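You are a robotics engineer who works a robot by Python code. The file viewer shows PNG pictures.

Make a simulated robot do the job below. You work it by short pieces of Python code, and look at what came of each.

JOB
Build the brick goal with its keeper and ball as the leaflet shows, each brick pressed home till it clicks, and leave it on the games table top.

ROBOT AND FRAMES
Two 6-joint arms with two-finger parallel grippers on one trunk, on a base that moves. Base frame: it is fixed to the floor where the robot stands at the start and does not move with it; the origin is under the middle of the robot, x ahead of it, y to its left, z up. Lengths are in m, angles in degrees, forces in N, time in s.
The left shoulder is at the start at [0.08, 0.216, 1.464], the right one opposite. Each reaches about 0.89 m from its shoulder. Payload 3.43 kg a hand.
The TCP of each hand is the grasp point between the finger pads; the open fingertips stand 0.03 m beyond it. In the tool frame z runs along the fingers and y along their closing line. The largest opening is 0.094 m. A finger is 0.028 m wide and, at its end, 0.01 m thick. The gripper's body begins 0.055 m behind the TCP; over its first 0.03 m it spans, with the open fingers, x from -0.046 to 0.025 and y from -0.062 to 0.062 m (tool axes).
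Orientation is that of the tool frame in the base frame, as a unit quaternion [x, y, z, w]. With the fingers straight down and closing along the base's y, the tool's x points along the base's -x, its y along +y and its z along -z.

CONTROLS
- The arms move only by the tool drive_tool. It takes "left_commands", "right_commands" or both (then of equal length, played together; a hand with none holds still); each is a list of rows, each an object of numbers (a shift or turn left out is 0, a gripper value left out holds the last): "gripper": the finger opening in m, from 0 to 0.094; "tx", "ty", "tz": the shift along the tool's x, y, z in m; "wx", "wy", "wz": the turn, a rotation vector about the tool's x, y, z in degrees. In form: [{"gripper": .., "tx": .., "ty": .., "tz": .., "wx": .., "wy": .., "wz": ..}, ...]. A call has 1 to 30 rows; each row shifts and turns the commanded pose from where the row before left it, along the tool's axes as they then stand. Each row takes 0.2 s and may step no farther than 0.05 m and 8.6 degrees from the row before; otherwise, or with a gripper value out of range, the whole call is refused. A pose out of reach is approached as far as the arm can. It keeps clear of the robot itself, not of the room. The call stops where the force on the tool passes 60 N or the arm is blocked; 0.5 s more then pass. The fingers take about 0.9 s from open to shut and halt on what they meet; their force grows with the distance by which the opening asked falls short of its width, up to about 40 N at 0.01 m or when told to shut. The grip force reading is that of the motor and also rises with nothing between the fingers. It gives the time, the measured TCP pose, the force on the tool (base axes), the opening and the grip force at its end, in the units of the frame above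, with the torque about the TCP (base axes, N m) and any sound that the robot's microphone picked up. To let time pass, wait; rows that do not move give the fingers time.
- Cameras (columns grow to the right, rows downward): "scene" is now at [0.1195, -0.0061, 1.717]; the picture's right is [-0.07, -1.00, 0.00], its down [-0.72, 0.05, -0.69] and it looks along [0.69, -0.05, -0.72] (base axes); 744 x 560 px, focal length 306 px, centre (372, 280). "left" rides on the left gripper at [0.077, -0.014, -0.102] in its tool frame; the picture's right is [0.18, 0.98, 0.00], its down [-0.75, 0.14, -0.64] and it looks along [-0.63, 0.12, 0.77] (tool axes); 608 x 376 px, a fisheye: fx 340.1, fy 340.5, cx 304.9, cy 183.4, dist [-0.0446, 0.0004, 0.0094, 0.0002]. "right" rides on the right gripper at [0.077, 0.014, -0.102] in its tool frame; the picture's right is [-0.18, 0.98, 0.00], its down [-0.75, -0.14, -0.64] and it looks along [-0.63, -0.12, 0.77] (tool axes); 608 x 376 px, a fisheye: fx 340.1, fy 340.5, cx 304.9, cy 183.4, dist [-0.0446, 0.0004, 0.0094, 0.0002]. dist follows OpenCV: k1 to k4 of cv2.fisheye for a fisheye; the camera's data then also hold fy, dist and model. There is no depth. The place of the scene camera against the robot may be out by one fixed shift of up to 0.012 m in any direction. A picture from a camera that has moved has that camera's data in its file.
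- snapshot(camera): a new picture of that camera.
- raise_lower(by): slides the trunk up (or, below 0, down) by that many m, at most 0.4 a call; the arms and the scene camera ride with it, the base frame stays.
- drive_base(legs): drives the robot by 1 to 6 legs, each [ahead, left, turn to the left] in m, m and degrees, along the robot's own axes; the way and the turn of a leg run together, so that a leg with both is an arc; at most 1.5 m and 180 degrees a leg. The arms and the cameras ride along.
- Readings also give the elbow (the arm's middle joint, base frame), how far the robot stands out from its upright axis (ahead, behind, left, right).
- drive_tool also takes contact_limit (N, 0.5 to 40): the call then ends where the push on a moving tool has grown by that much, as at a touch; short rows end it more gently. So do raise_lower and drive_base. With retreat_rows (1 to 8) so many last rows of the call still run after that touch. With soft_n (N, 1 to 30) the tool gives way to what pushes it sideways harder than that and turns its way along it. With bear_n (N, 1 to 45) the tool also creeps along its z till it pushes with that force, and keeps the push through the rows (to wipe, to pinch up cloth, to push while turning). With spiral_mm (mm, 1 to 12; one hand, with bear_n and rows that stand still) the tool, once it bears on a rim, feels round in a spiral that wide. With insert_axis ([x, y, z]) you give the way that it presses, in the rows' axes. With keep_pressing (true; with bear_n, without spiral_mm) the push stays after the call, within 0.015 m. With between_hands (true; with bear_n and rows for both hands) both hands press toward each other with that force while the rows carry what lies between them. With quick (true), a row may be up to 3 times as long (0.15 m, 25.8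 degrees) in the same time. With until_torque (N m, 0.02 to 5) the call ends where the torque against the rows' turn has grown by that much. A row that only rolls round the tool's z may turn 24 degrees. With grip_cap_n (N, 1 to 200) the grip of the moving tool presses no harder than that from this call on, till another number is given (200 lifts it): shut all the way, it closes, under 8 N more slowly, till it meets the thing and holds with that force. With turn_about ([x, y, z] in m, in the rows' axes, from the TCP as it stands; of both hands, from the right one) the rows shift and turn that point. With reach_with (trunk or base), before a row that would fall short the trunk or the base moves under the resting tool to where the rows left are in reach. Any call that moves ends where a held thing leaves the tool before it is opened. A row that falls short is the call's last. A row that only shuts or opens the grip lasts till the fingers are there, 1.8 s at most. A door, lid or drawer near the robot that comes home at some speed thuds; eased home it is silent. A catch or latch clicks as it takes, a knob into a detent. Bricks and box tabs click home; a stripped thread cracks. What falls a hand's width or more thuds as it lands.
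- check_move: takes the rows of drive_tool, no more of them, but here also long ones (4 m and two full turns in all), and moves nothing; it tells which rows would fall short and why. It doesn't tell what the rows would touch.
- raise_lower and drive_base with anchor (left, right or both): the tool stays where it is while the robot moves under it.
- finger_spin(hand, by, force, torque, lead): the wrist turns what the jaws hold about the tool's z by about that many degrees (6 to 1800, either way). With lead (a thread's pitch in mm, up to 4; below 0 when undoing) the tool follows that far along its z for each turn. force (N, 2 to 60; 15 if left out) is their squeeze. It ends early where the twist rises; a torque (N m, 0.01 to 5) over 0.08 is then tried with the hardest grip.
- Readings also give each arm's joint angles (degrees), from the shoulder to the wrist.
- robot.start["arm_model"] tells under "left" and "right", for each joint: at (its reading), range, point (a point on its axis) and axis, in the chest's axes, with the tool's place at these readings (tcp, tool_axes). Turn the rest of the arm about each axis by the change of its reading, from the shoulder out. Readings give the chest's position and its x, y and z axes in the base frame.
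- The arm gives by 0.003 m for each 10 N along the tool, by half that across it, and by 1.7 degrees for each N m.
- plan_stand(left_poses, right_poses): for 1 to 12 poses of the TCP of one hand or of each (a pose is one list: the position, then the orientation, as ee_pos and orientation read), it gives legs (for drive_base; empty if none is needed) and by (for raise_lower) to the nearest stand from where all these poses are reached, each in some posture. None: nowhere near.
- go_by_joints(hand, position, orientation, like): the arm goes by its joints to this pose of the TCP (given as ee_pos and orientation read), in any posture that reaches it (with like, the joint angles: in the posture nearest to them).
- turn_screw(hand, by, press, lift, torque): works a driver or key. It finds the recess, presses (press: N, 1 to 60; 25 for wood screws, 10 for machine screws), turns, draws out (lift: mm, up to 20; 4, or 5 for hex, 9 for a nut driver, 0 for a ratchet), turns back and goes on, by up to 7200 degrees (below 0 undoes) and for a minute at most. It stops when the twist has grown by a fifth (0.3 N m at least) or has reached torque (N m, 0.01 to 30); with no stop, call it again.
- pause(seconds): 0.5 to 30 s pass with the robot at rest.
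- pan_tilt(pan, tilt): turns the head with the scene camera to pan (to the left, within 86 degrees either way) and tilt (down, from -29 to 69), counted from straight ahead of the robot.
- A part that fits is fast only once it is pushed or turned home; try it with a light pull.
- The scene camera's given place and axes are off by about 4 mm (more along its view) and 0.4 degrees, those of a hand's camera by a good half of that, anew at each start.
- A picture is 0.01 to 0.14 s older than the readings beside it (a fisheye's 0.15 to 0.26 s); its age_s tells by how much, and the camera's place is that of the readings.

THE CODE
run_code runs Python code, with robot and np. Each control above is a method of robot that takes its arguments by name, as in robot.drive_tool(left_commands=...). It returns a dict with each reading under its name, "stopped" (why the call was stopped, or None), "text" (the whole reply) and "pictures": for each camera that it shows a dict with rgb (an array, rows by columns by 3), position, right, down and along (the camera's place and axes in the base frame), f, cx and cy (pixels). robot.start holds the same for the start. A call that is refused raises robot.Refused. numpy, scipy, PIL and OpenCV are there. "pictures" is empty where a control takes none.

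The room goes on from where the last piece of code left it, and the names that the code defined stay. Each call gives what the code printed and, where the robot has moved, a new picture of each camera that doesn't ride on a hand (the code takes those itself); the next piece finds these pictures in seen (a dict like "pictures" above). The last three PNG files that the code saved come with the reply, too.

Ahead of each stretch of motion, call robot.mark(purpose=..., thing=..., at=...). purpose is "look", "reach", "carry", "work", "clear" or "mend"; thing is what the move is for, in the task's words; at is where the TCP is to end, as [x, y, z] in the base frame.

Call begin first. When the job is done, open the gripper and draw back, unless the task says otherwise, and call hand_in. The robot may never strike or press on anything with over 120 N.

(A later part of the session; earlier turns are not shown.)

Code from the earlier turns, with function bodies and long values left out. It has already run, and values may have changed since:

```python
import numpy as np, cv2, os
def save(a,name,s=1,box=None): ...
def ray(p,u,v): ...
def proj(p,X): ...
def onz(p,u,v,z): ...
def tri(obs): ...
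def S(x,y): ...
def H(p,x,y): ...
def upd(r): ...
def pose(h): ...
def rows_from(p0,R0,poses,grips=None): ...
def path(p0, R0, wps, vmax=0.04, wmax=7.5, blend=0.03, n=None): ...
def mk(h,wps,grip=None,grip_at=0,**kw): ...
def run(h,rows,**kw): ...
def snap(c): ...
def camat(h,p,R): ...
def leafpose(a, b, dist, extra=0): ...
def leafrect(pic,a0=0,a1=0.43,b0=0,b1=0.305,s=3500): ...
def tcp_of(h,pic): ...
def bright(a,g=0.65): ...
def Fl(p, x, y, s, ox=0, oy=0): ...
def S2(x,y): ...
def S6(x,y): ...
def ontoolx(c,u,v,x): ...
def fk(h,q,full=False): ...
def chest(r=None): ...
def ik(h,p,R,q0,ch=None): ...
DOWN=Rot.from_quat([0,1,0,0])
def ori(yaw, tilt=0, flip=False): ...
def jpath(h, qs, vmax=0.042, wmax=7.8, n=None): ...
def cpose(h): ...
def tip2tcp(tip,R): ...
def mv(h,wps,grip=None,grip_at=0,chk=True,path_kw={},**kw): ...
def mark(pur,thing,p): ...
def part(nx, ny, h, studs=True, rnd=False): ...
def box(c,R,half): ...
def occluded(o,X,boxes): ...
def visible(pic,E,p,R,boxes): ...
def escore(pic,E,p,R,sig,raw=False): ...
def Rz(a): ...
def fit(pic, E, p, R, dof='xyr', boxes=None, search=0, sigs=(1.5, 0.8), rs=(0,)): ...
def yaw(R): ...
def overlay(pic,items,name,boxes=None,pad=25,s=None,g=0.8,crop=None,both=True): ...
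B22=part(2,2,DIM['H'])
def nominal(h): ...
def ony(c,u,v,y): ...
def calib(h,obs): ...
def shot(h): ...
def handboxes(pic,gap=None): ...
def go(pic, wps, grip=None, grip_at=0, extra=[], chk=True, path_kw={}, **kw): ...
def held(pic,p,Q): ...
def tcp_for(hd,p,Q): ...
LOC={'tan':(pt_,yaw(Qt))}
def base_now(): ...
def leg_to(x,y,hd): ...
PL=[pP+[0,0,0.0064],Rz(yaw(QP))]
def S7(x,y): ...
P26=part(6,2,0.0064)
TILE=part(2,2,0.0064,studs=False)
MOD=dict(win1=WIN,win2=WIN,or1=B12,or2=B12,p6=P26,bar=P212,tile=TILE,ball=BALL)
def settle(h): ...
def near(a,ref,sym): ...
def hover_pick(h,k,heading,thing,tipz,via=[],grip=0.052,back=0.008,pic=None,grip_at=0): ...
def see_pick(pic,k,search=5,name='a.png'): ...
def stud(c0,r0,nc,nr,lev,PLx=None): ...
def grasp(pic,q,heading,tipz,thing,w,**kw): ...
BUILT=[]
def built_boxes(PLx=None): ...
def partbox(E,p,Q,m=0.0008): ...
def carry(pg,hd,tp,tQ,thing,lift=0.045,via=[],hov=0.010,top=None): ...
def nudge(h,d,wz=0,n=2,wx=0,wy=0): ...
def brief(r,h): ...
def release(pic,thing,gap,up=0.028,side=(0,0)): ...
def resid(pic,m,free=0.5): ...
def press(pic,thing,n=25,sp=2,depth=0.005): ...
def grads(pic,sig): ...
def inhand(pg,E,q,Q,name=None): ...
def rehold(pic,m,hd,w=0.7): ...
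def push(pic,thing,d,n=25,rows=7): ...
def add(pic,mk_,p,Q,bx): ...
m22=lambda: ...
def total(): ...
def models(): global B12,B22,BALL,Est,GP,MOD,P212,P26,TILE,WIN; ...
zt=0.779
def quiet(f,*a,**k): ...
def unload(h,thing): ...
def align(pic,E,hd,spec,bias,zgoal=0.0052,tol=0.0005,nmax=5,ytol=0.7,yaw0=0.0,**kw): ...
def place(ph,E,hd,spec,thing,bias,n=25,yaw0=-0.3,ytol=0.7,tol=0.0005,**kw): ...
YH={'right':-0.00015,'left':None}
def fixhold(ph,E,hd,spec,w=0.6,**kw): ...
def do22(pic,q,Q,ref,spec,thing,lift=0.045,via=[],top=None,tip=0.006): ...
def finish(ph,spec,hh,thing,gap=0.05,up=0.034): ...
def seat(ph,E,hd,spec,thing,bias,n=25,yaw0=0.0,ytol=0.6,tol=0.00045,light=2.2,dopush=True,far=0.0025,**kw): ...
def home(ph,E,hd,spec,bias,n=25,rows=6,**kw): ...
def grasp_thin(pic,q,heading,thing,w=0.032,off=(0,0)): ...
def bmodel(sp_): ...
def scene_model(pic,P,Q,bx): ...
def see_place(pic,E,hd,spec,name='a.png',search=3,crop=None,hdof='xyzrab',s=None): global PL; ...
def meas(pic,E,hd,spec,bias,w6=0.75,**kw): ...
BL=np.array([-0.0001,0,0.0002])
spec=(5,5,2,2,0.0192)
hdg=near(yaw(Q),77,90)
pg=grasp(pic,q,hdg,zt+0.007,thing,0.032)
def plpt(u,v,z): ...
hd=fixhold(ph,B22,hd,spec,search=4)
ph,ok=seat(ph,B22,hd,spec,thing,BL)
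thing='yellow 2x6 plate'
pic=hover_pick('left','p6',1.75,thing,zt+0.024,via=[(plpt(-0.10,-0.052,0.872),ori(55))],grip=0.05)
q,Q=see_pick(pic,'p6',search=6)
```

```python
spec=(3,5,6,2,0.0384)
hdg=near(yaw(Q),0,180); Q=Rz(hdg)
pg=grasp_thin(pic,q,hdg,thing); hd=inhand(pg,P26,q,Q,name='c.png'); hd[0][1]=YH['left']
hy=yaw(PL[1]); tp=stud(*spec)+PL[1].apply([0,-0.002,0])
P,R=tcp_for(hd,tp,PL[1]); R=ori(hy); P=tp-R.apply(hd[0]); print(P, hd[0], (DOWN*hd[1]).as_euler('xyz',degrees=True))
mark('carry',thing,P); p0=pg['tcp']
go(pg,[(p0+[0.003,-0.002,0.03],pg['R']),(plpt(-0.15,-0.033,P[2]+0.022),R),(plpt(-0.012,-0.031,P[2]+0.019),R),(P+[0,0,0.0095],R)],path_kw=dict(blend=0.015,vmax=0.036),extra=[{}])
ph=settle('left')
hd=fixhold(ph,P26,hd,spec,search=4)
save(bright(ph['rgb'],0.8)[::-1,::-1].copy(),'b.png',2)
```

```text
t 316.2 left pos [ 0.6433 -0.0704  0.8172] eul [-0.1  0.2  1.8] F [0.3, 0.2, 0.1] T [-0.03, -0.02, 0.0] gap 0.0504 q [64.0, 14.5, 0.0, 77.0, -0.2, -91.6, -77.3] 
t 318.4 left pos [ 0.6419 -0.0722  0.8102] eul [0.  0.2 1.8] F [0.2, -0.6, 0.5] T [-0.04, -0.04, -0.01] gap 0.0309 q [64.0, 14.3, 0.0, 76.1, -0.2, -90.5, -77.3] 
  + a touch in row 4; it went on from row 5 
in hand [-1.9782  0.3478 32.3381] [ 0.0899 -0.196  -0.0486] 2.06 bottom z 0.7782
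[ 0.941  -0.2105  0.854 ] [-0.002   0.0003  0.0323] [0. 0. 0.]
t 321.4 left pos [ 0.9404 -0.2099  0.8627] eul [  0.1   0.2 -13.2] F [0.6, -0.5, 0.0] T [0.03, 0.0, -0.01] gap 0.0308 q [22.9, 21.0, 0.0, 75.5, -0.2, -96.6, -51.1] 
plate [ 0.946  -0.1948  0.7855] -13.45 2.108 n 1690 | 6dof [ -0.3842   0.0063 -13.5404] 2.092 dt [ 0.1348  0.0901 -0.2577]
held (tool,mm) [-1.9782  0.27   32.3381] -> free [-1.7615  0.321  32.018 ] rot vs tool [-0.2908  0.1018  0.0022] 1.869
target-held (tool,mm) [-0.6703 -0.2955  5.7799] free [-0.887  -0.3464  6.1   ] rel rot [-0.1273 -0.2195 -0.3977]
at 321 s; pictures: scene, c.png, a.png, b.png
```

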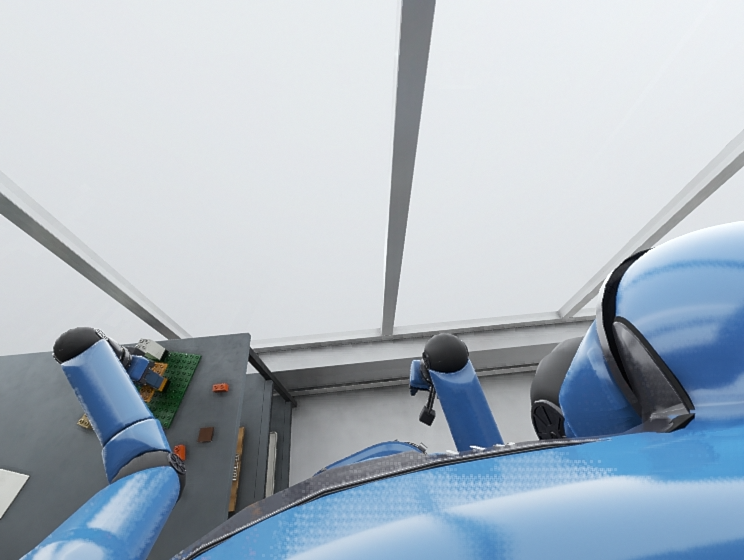

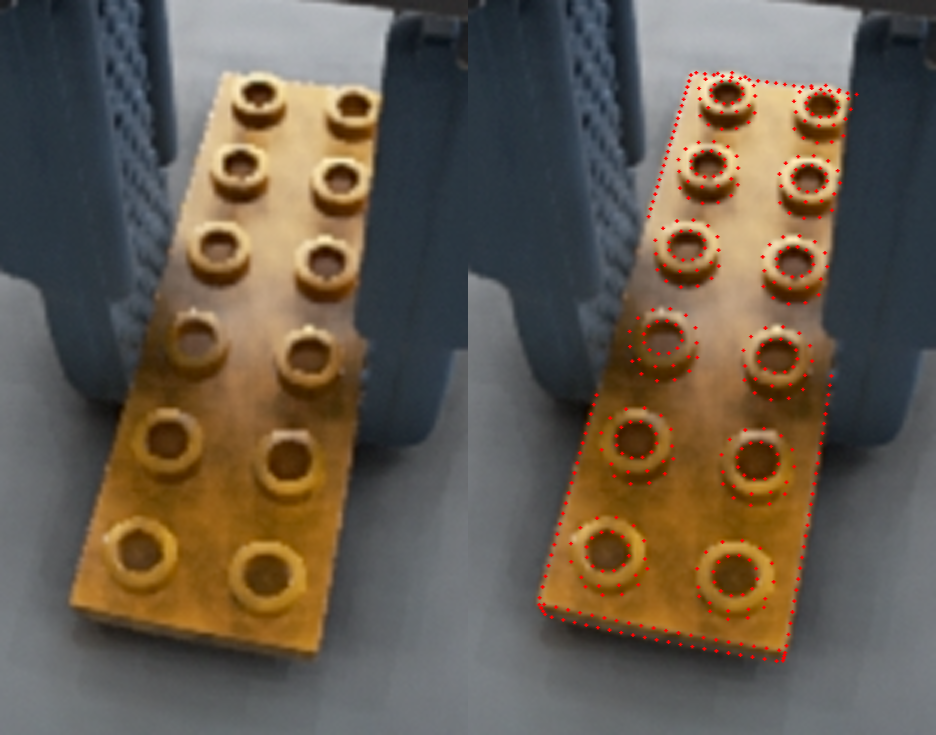

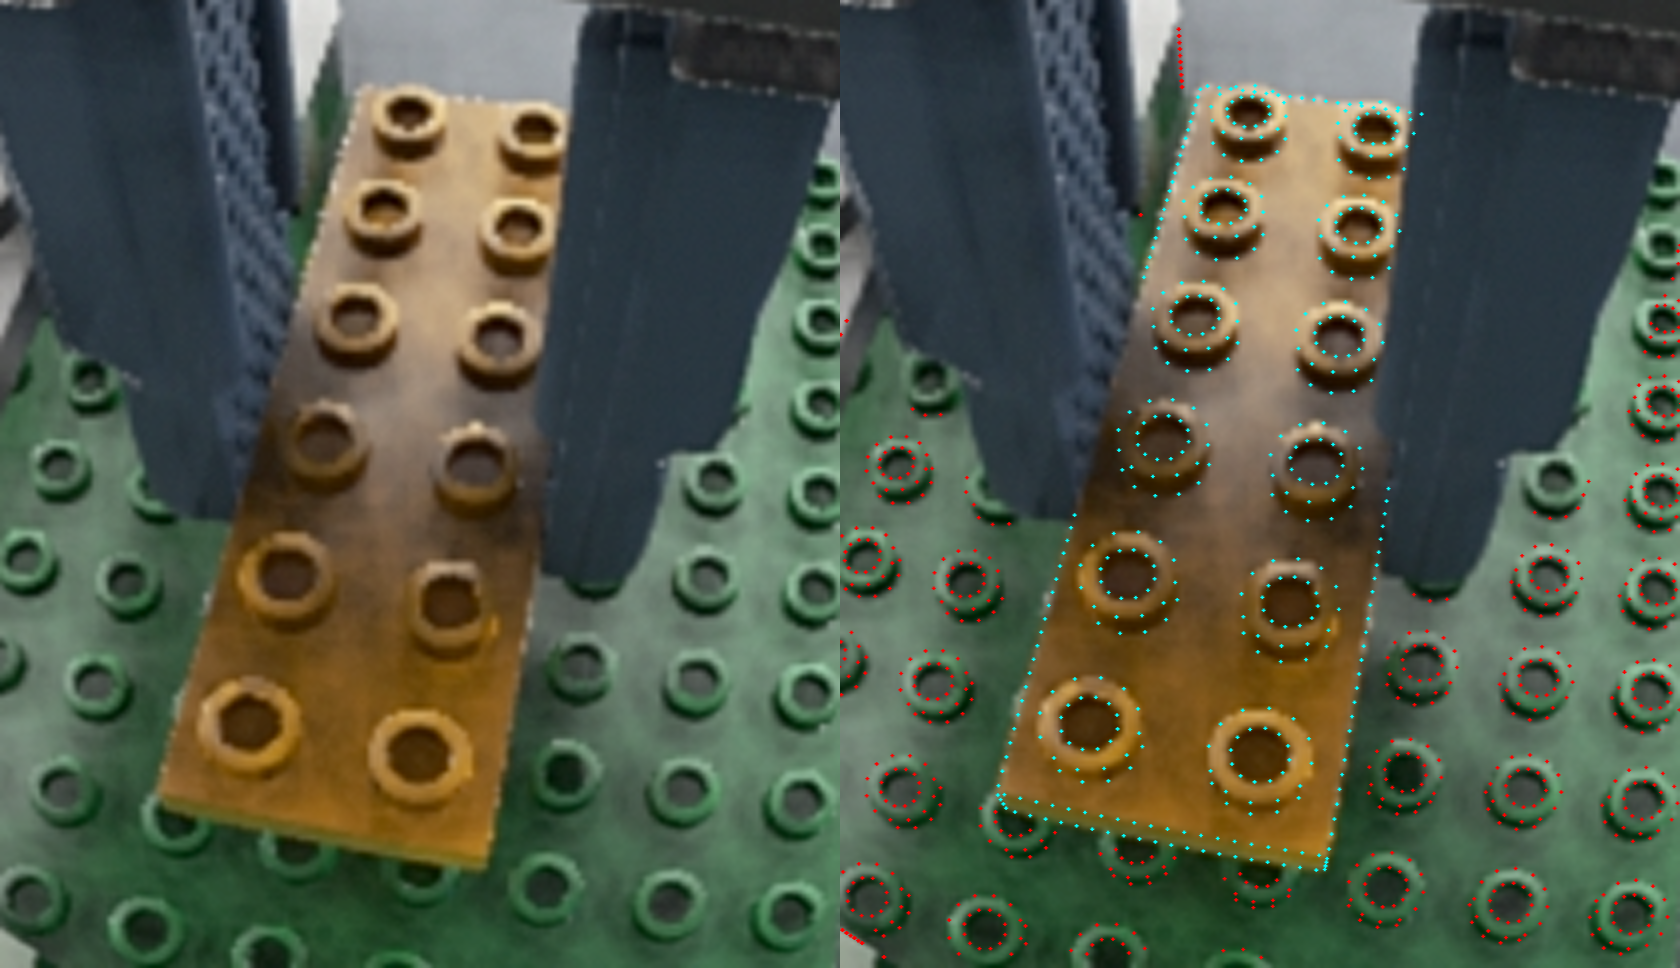

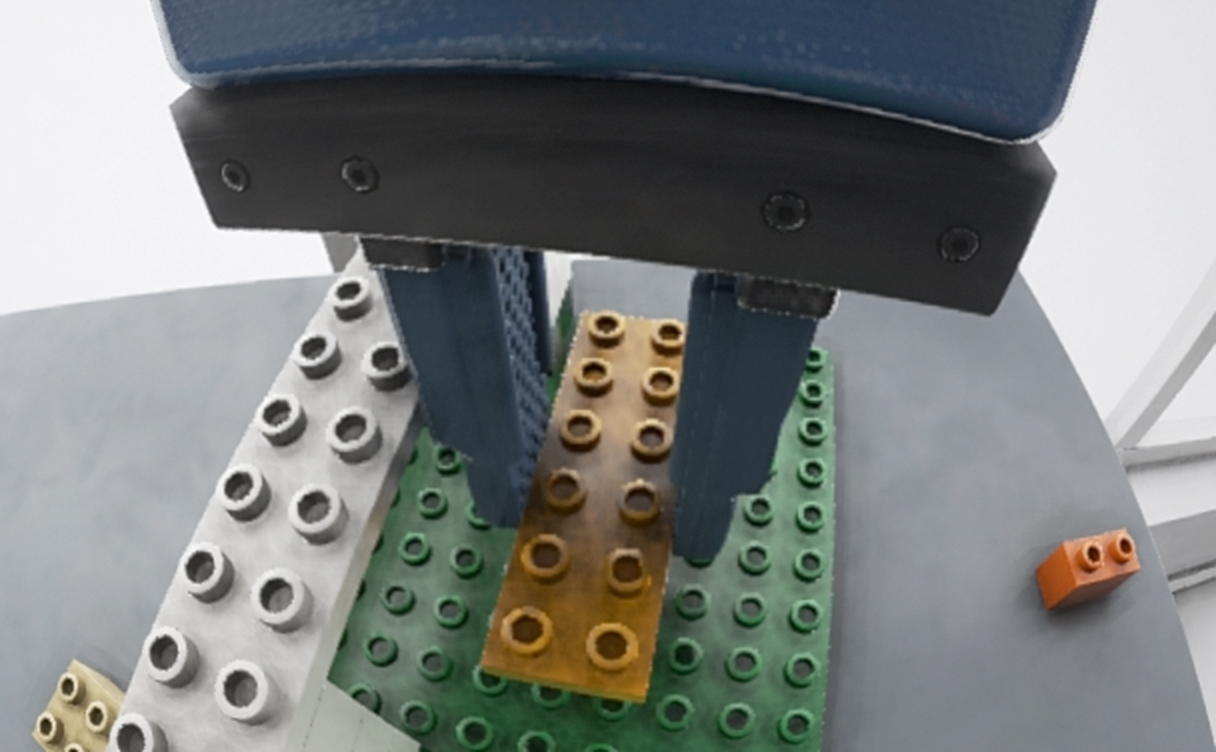

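```python
ph,ok=seat(ph,P26,hd,spec,thing,BL,n=25)
print(ok)
```

```text
resid mm [-0.68 -0.32  5.72] yaw -0.39 | free-held [ 0.09  0.05 -0.13] [-0.3   0.11  0.  ] plate [ 0.9461 -0.195   0.7851] [ -0.39   0.01 -13.54]
  resid mm [ 0.06 -0.3   4.45] yaw -0.39 | free-held [ 0.1   0.06 -0.16] [-0.29  0.13  0.02] plate [ 0.9465 -0.1936  0.7831] [ -0.43   0.05 -13.51]
t 323.8 left pos [ 0.9418 -0.2093  0.8551] eul [  0.1   0.1 -13.2] F [-5.1, -1.5, 27.3] T [-0.22, 0.23, 0.03] gap 0.0308 q [22.9, 21.7, 0.0, 72.8, -0.1, -94.8, -51.1] 
  + heard click
  mean F [-2.99, -1.3, 17.54]
  resid mm [ 0.03  0.04 -0.24] yaw -0.35 | free-held [ 0.14  0.07 -0.17] [-0.2   0.26  0.08] plate [ 0.9468 -0.1954  0.7843] [ -0.51   0.12 -13.45]
CLICK
True
at 324 s; pictures: scene, a.png
```

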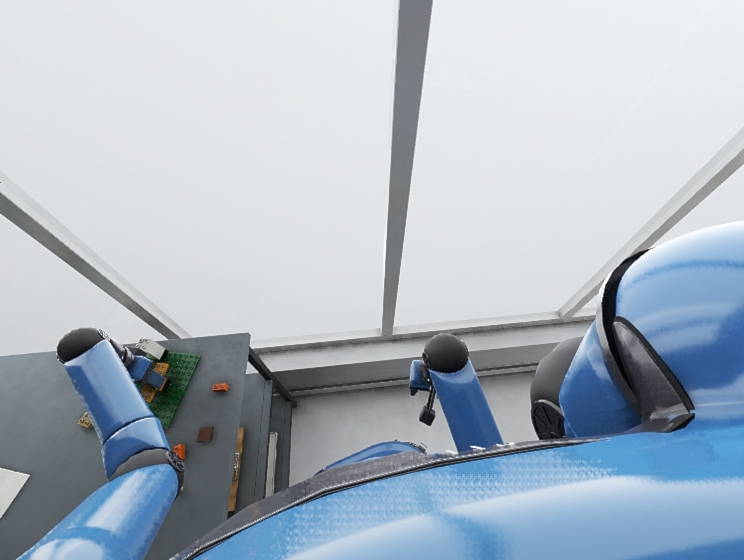

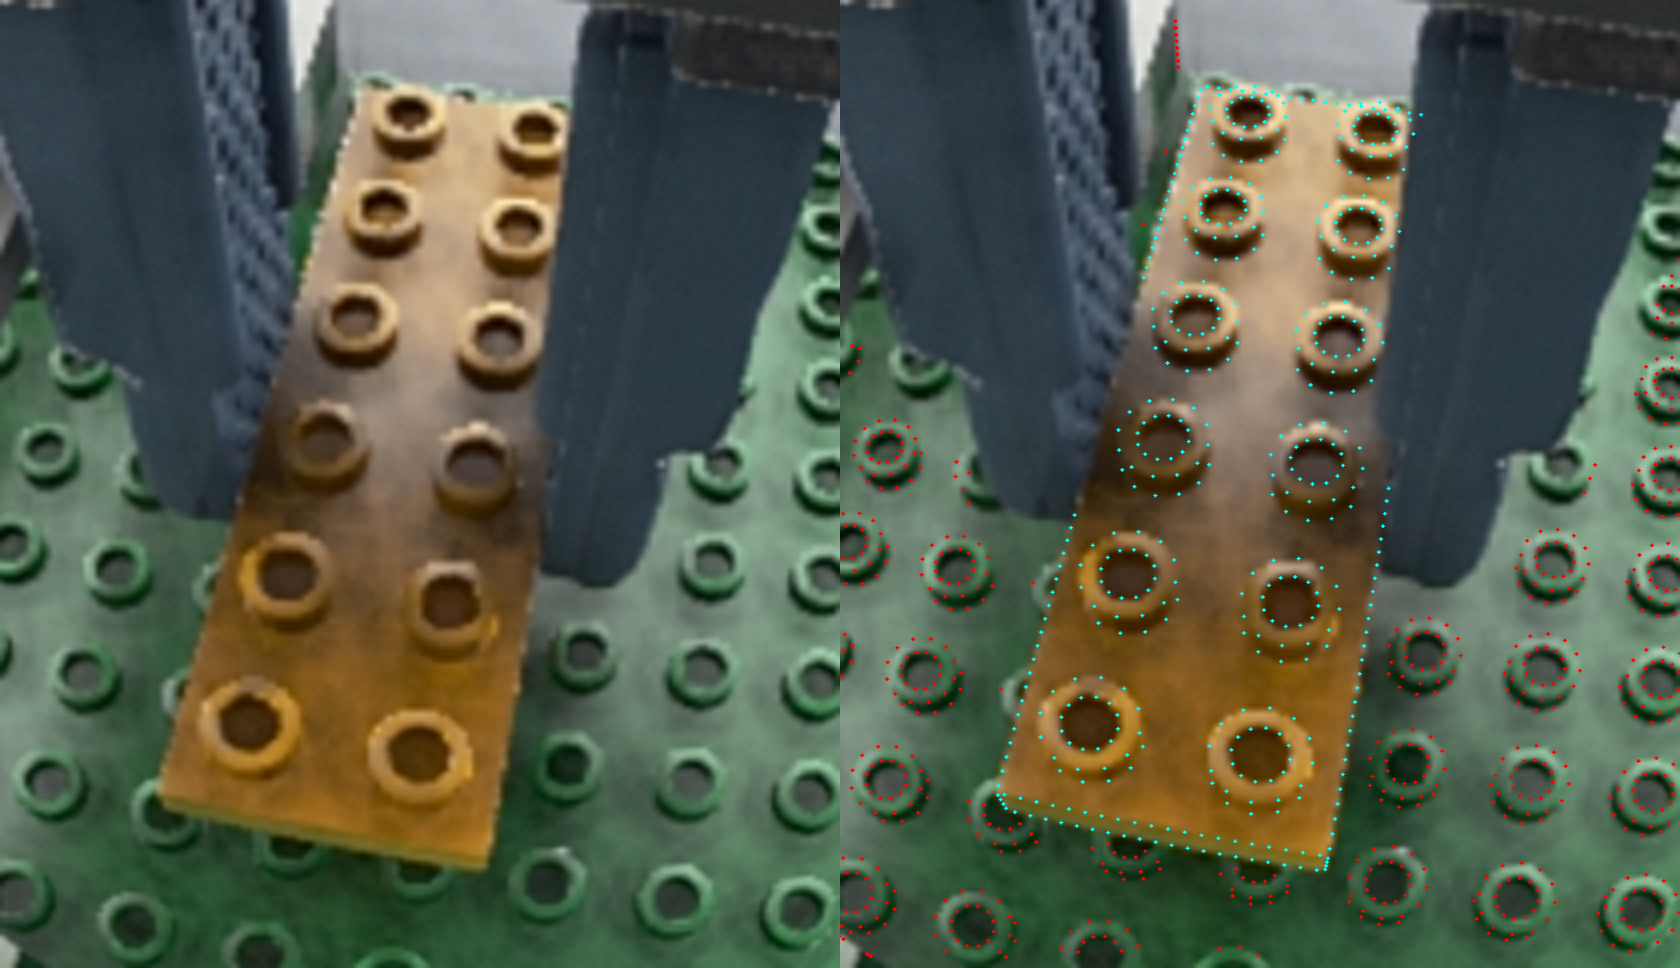

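```python
BUILT.append(tuple(spec)+(0.0064,)); quiet(unload,'left',thing)
mark('clear',thing,pose('left')[0]+[0,0,0.06])
run('left',[{'gripper':0.0342},dict(tz=-0.007),dict(tz=-0.011,ty=-0.0007),dict(tz=-0.022,ty=-0.004),dict(tz=-0.02,ty=-0.001)])
thing='tan 2x2 brick'
pic=hover_pick('left','tan',66,thing,zt+0.034,via=[(plpt(-0.02,0.01,0.93),ori(0)),(plpt(-0.095,0.112,0.922),ori(55))],grip=0.05,grip_at=2)
q,Q=see_pick(pic,'tan',search=6)
save(bright(pic['rgb'],0.8)[::-1,::-1].copy(),'b.png',2)
```

```text
t 326.1 left pos [ 0.9403 -0.2163  0.9157] eul [  0.1   0.1 -13.2] F [0.0, 0.2, 0.5] T [-0.01, 0.0, -0.01] gap 0.0343 q [22.3, 20.8, 0.0, 85.2, -0.2, -106.0, -50.6] 
t 329.2 left pos [ 0.8758 -0.0581  0.8437] eul [ 0.4  0.2 65.8] F [0.9, -0.2, 0.9] T [0.0, 0.01, 0.04] gap 0.0498 q [39.8, 35.1, 0.0, 49.4, -0.1, -84.7, 10.9] 
tan at [ 0.8767 -0.0504  0.779 ] 66.18 2.15 | free z [ 0.8768 -0.0503  0.7787] 2.15
at 329 s; pictures: scene, a.png, b.png
```

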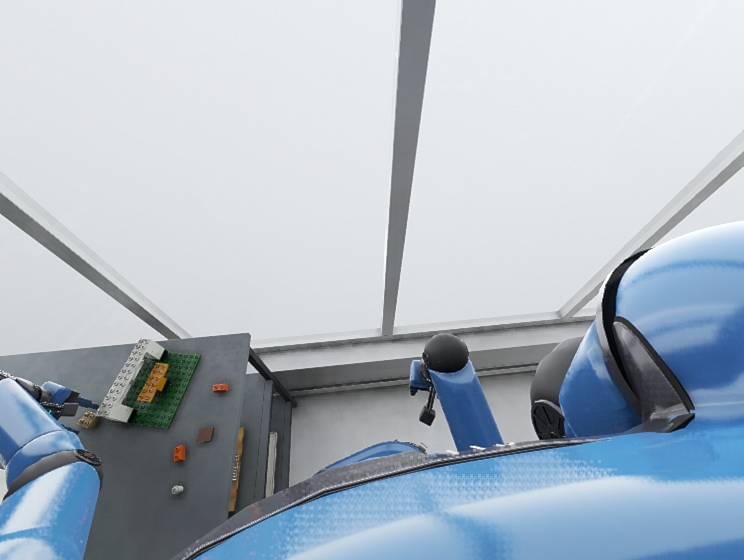

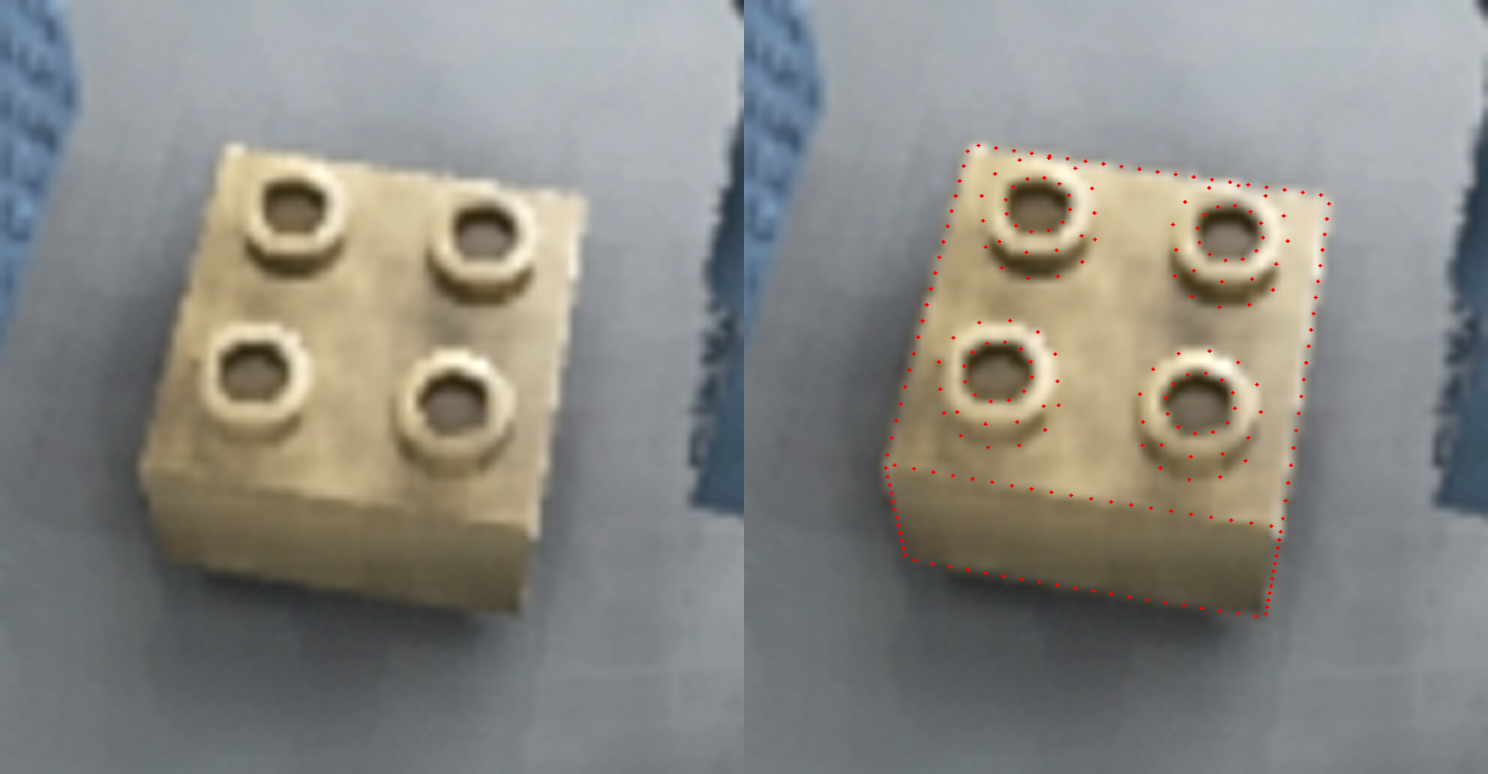

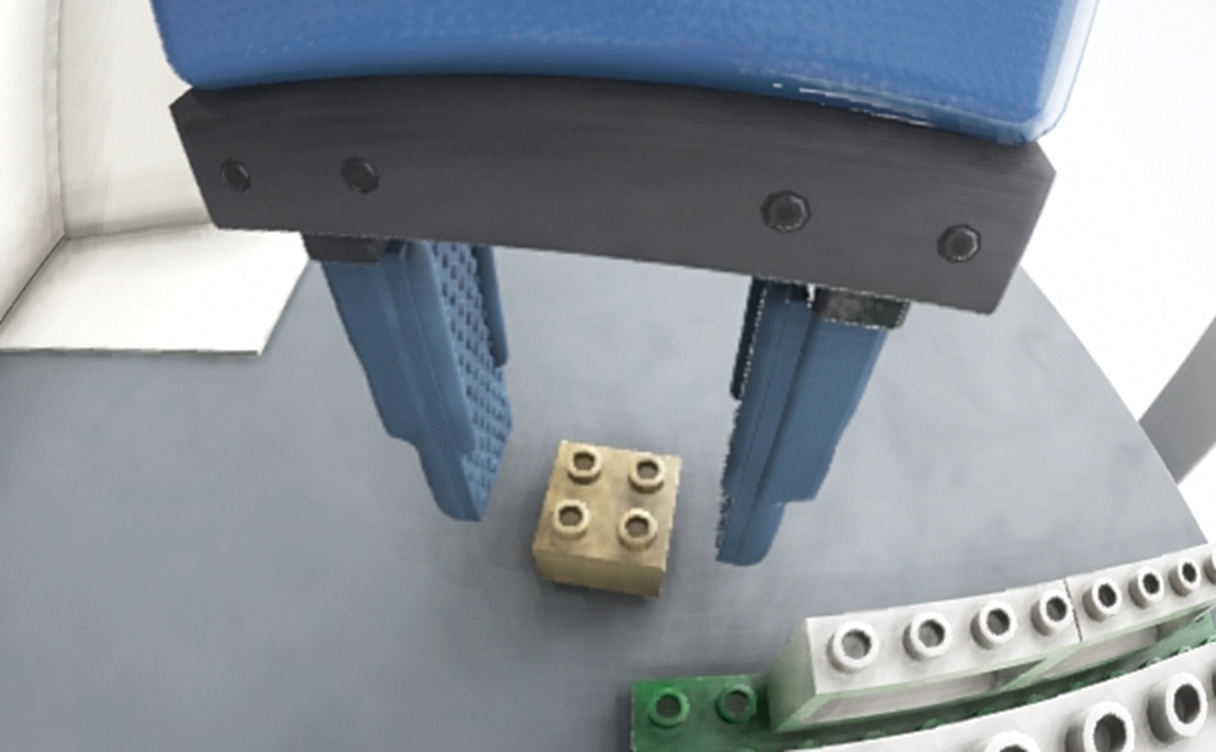

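```python
spec=(5,5,2,2,0.0448)
PL[0][2]=0.785
hdg=near(yaw(Q),70,90); Q=Rz(hdg)
pg=grasp(pic,q,hdg,zt+0.009,thing,0.032); hd=inhand(pg,B22,q,Q); hd[0][1]=YH['left']
ph=carry(pg,hd,stud(*spec),PL[1]*Rz(90),thing,lift=0.075,hov=0.009,via=[(plpt(-0.082,0.098,0.935),ori(68)),(plpt(-0.006,-0.012,0.935),ori(76))],top=0.905)
hd=fixhold(ph,B22,hd,spec,search=4)
ph,ok=seat(ph,B22,hd,spec,thing,BL)
print(ok)
```

```text
t 331.4 left pos [ 0.8774 -0.0507  0.8179] eul [-0.3 -0.1 66.1] F [-0.3, 0.0, 0.5] T [0.01, 0.0, -0.01] gap 0.0302 q [40.1, 38.8, 0.0, 37.9, 0.3, -76.5, 10.9] 
  mean F [0.02, -0.24, 0.11]
in hand [-0.0952  0.385  39.8645] [0.3402 0.079  0.3475] 1.6 bottom z 0.7796
t 333.8 left pos [ 0.9422 -0.21    0.8755] eul [ 0.1  0.1 76.2] F [-0.9, 0.3, -0.3] T [0.0, 0.01, 0.02] gap 0.0302 q [22.7, 21.4, 0.0, 77.4, -0.1, -99.0, 38.5] 
plate [ 0.948  -0.1938  0.7845] -12.93 1.789 n 2408 | 6dof [ -0.0461  -0.5103 -13.1348] 1.775 dt [-0.3465  0.0948  0.0097]
held (tool,mm) [-0.0952  0.27   39.8645] -> free [ 0.0101  0.3115 39.8297] rot vs tool [0.3111 0.2659 0.1771] 2.257
target-held (tool,mm) [-1.0694 -0.1109  5.4999] free [-1.1747 -0.1524  5.5347] rel rot [  0.2126  -0.9375 -89.4879]
  resid mm [-1.03 -0.2   5.32] yaw 0.69 | free-held [ 0.04  0.05 -0.01] [0.33 0.28 0.2 ] plate [ 0.9481 -0.1939  0.7845] [ -0.05  -0.51 -13.14]
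  resid mm [-1.12  0.98  7.83] yaw 0.19 | free-held [ 0.09  0.08 -0.03] [0.4  0.32 0.24] plate [ 0.9472 -0.193   0.7855] [ -0.25  -0.33 -12.61]
  resid mm [-0.25  0.59  4.78] yaw -0.29 | free-held [0.04 0.06 0.01] [0.39 0.26 0.2 ] plate [ 0.9475 -0.194   0.7826] [ -0.1   -0.41 -13.1 ]
  resid mm [-0.03 -0.03  3.49] yaw -0.2 | free-held [ 0.06  0.06 -0.05] [0.38 0.23 0.18] plate [ 0.9479 -0.1926  0.7844] [ -0.06  -0.4  -13.06]
t 337.6 left pos [ 0.9434 -0.209   0.8691] eul [-0.1 -0.3 77.2] F [-1.8, -2.0, 25.8] T [-0.08, 0.06, -0.03] gap 0.0302 q [22.9, 21.7, 0.0, 75.5, 0.0, -97.0, 39.3] 
  + heard click
  mean F [-0.23, -1.22, 17.9]
  resid mm [-0.05 -0.01  0.18] yaw -0.19 | free-held [-0.08  0.17  0.1 ] [0.54 0.03 0.41] plate [ 0.9482 -0.1937  0.7846] [ -0.19  -0.29 -12.99]
CLICK
True
at 338 s; pictures: scene, a.png
```

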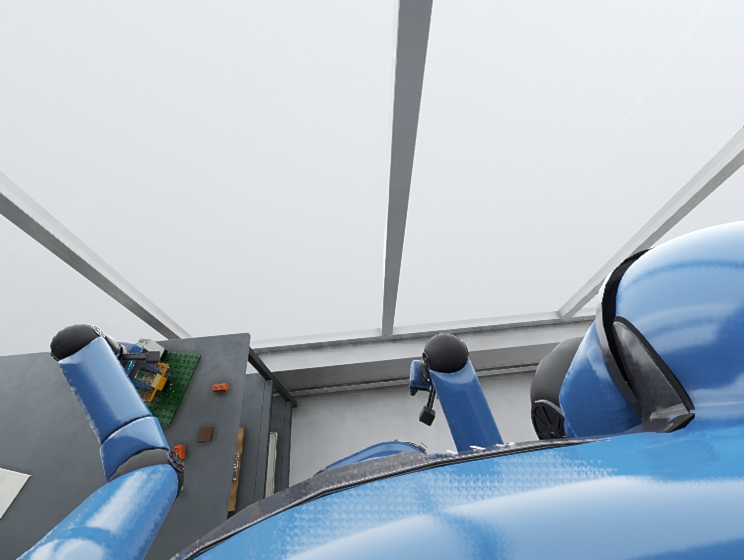

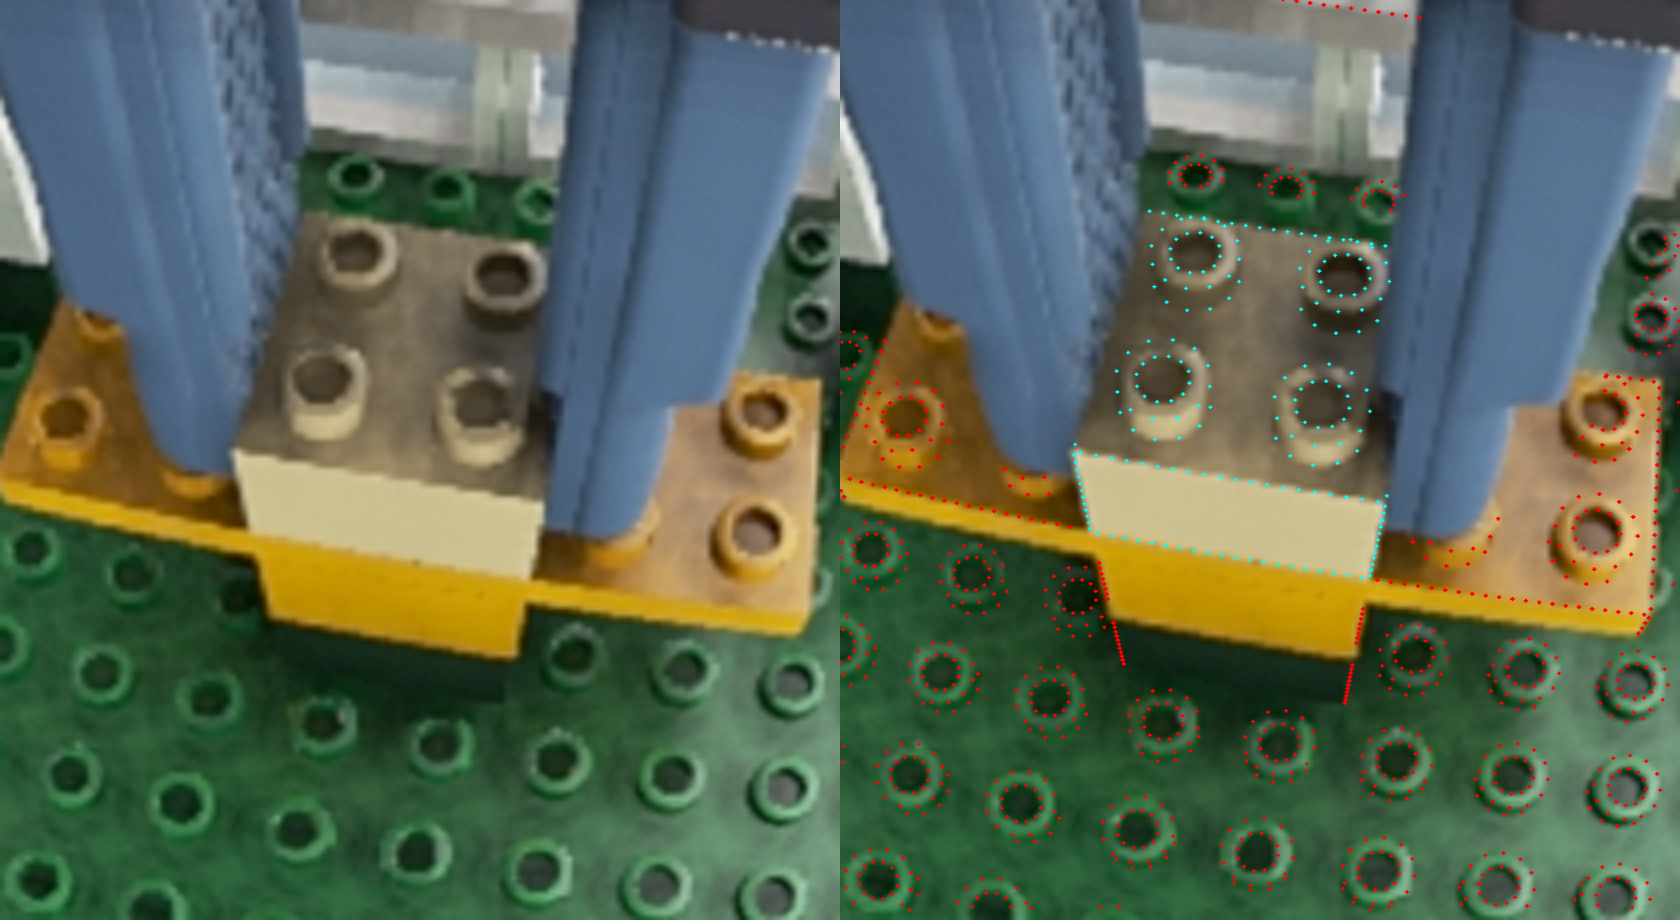

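```python
finish(ph,spec,0.0192,thing,gap=0.05,up=0.028)
thing='brown 2x2 tile'
LOC['tile']=(np.array([0.8106,-0.347,zt]),-2.5); LOC['or1']=(np.array([0.92,-0.3667,zt]),89.7); LOC['or2']=(np.array([0.7744,-0.2954,zt]),13.4)
pic=hover_pick('left','tile',87.5,thing,zt+0.024,via=[(plpt(-0.03,-0.065,0.895),ori(80))],grip=0.05)
q,Q=see_pick(pic,'tile',search=6)
save(bright(pic['rgb'],0.8)[::-1,::-1].copy(),'b.png',2)
```

```text
t 339.9 left pos [ 0.9439 -0.2086  0.8953] eul [-0.2 -0.  77.1] F [-0.5, -0.3, -1.1] T [0.05, -0.01, 0.0] gap 0.0503 q [22.8, 21.6, 0.0, 80.5, 0.1, -102.0, 39.4] 
t 341.9 left pos [ 0.8112 -0.3534  0.8355] eul [ 0.1  0.2 87.2] F [-0.5, 0.8, -0.2] T [-0.03, -0.01, -0.01] gap 0.0503 q [16.5, -9.6, 0.0, 108.5, 0.2, -99.1, 55.8] 
tile at [ 0.811  -0.3459  0.779 ] -2.56 1.26 | free z [ 0.8103 -0.3443  0.7759] 1.31
at 342 s; pictures: scene, a.png, b.png
```

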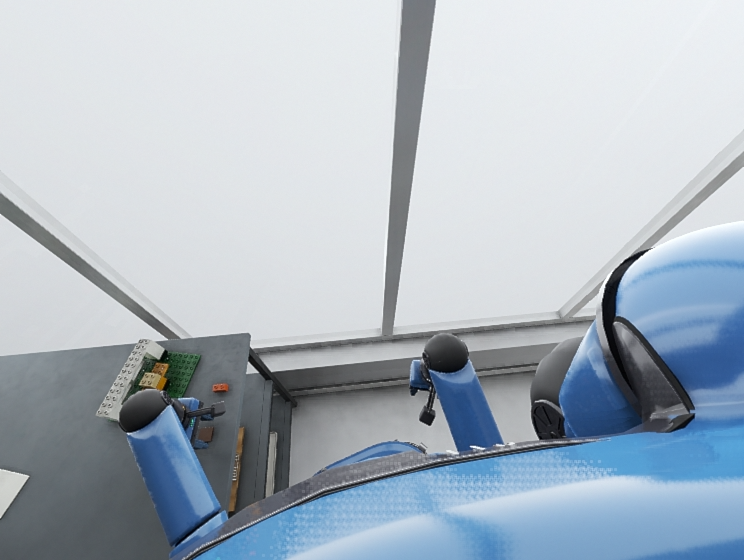

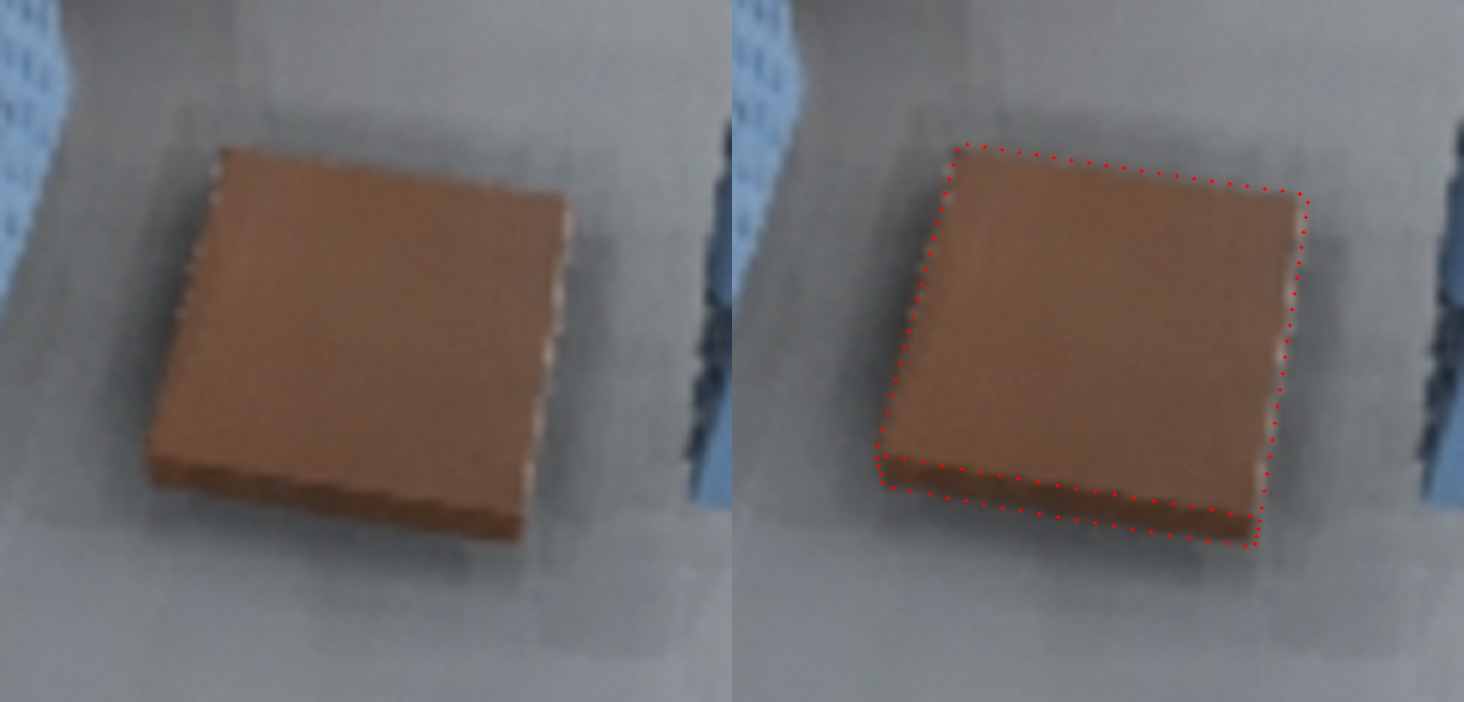

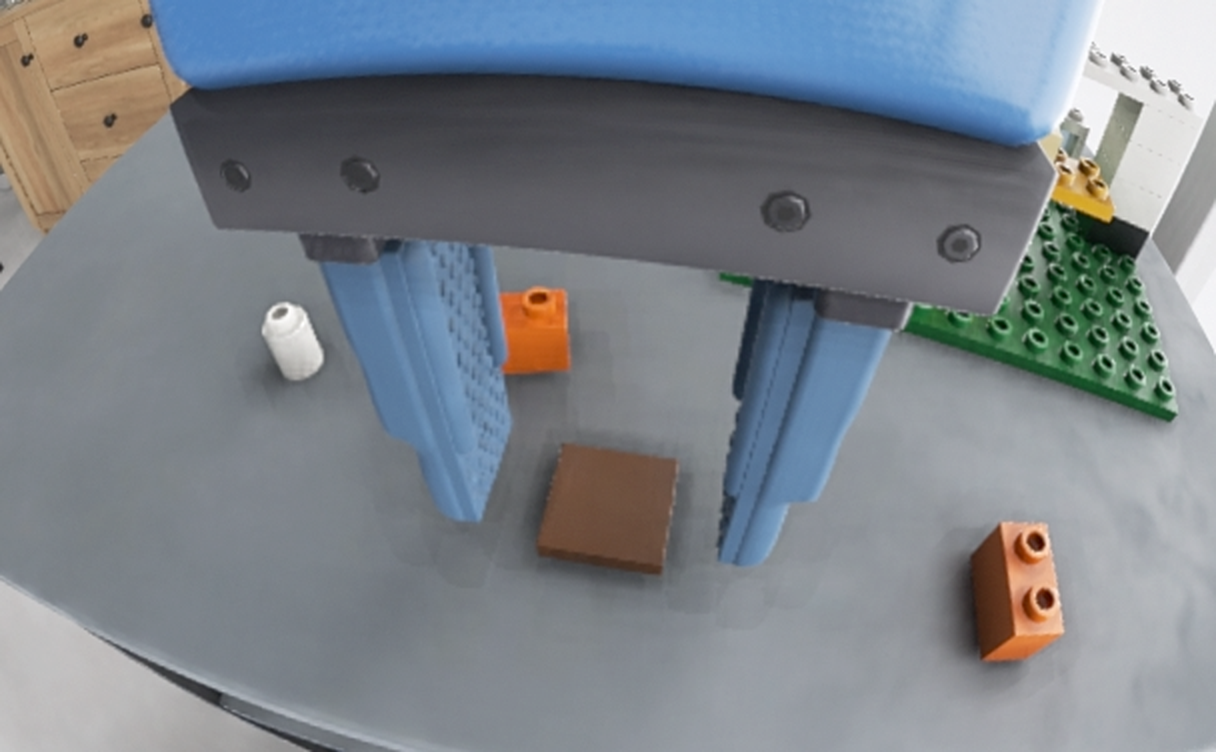

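```python
spec=(5,5,2,2,0.0640)
PL[0][2]=0.785
hdg=near(yaw(Q),87,90); Q=Rz(hdg)
pg=grasp_thin(pic,q,hdg,thing)
hd0=inhand(pg,TILE,q,Q)
hq,hQ,s_=fit(pg,TILE,np.r_[q[:2],pg['tcp'][2]-0.0323],Q,'xyr',handboxes(pg),search=3); hd=held(pg,hq,hQ); print(hd[0]*1e3,(DOWN*hd[1]).as_euler('xyz',degrees=True),s_,hq)
overlay(pg,[(TILE,hq,hQ)],'c.png',handboxes(pg))
hd=(hd[0],hd0[1]); hd[0][1]=YH['left']
ph=carry(pg,hd,stud(*spec),PL[1]*Rz(90),thing,lift=0.03,hov=0.0105,via=[(plpt(-0.035,-0.065,0.90),ori(80))],top=0.903)
m=see_place(ph,TILE,hd,spec,search=4,hdof='xyr')
m=see_place(ph,TILE,hd,spec,search=4,hdof='xyzr')
```

```text
t 342.9 left pos [ 0.8089 -0.346   0.8167] eul [ 0.  -0.2 87.3] F [-0.4, -0.2, -0.1] T [-0.02, -0.01, 0.02] gap 0.0503 q [17.8, -9.3, 0.0, 104.8, -0.2, -95.5, 54.4] 
t 345.2 left pos [ 0.8095 -0.3448  0.8102] eul [ 0.1 -0.2 87.6] F [0.0, 0.2, 1.3] T [0.05, 0.04, 0.0] gap 0.0304 q [17.8, -9.2, 0.0, 103.5, -0.1, -94.2, 54.7] 
  + a touch in row 4; it went on from row 5 
in hand [ 0.0664  0.6302 32.8779] [-0.0491  0.1785  0.8635] 0.94 bottom z 0.7773
[ 0.3845  0.5217 32.2994] [-0.0492  0.1784  0.8175] 0.9272850539901768 [ 0.8091 -0.3451  0.7779]
t 347.3 left pos [ 0.9447 -0.2112  0.8931] eul [ 0.  -0.2 77.2] F [0.3, 0.3, 0.2] T [0.02, -0.01, -0.03] gap 0.0304 q [22.4, 21.5, 0.0, 80.5, -0.1, -101.9, 39.7] 
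plate [ 0.9475 -0.1926  0.7834] -12.78 1.93 n 3079 | 6dof [ -0.0593  -0.4952 -13.0193] 1.916 dt [-0.4047  0.0778  0.0078]
held (tool,mm) [ 0.3845  0.27   32.2994] -> free [ 0.2097  0.4685 32.2994] rot vs tool [0.     0.     1.0947] 1.217
target-held (tool,mm) [-2.7813  1.7138 13.0411] free [-2.6065  1.5154 13.0411] rel rot [ -0.2504  -0.5202 -91.2804]
plate [ 0.9475 -0.1926  0.7834] -12.78 1.93 n 3079 | 6dof [ -0.0577  -0.4989 -13.0198] 1.916 dt [-0.4066  0.0747  0.0059]
held (tool,mm) [ 0.3845  0.27   32.2994] -> free [ 0.0173  0.4793 32.6887] rot vs tool [0.     0.     1.0567] 1.221
target-held (tool,mm) [-2.781   1.7165 13.0446] free [-2.4139  1.5072 12.6554] rel rot [ -0.2487  -0.5239 -91.2429]
at 347 s; pictures: scene, c.png, a.png
```

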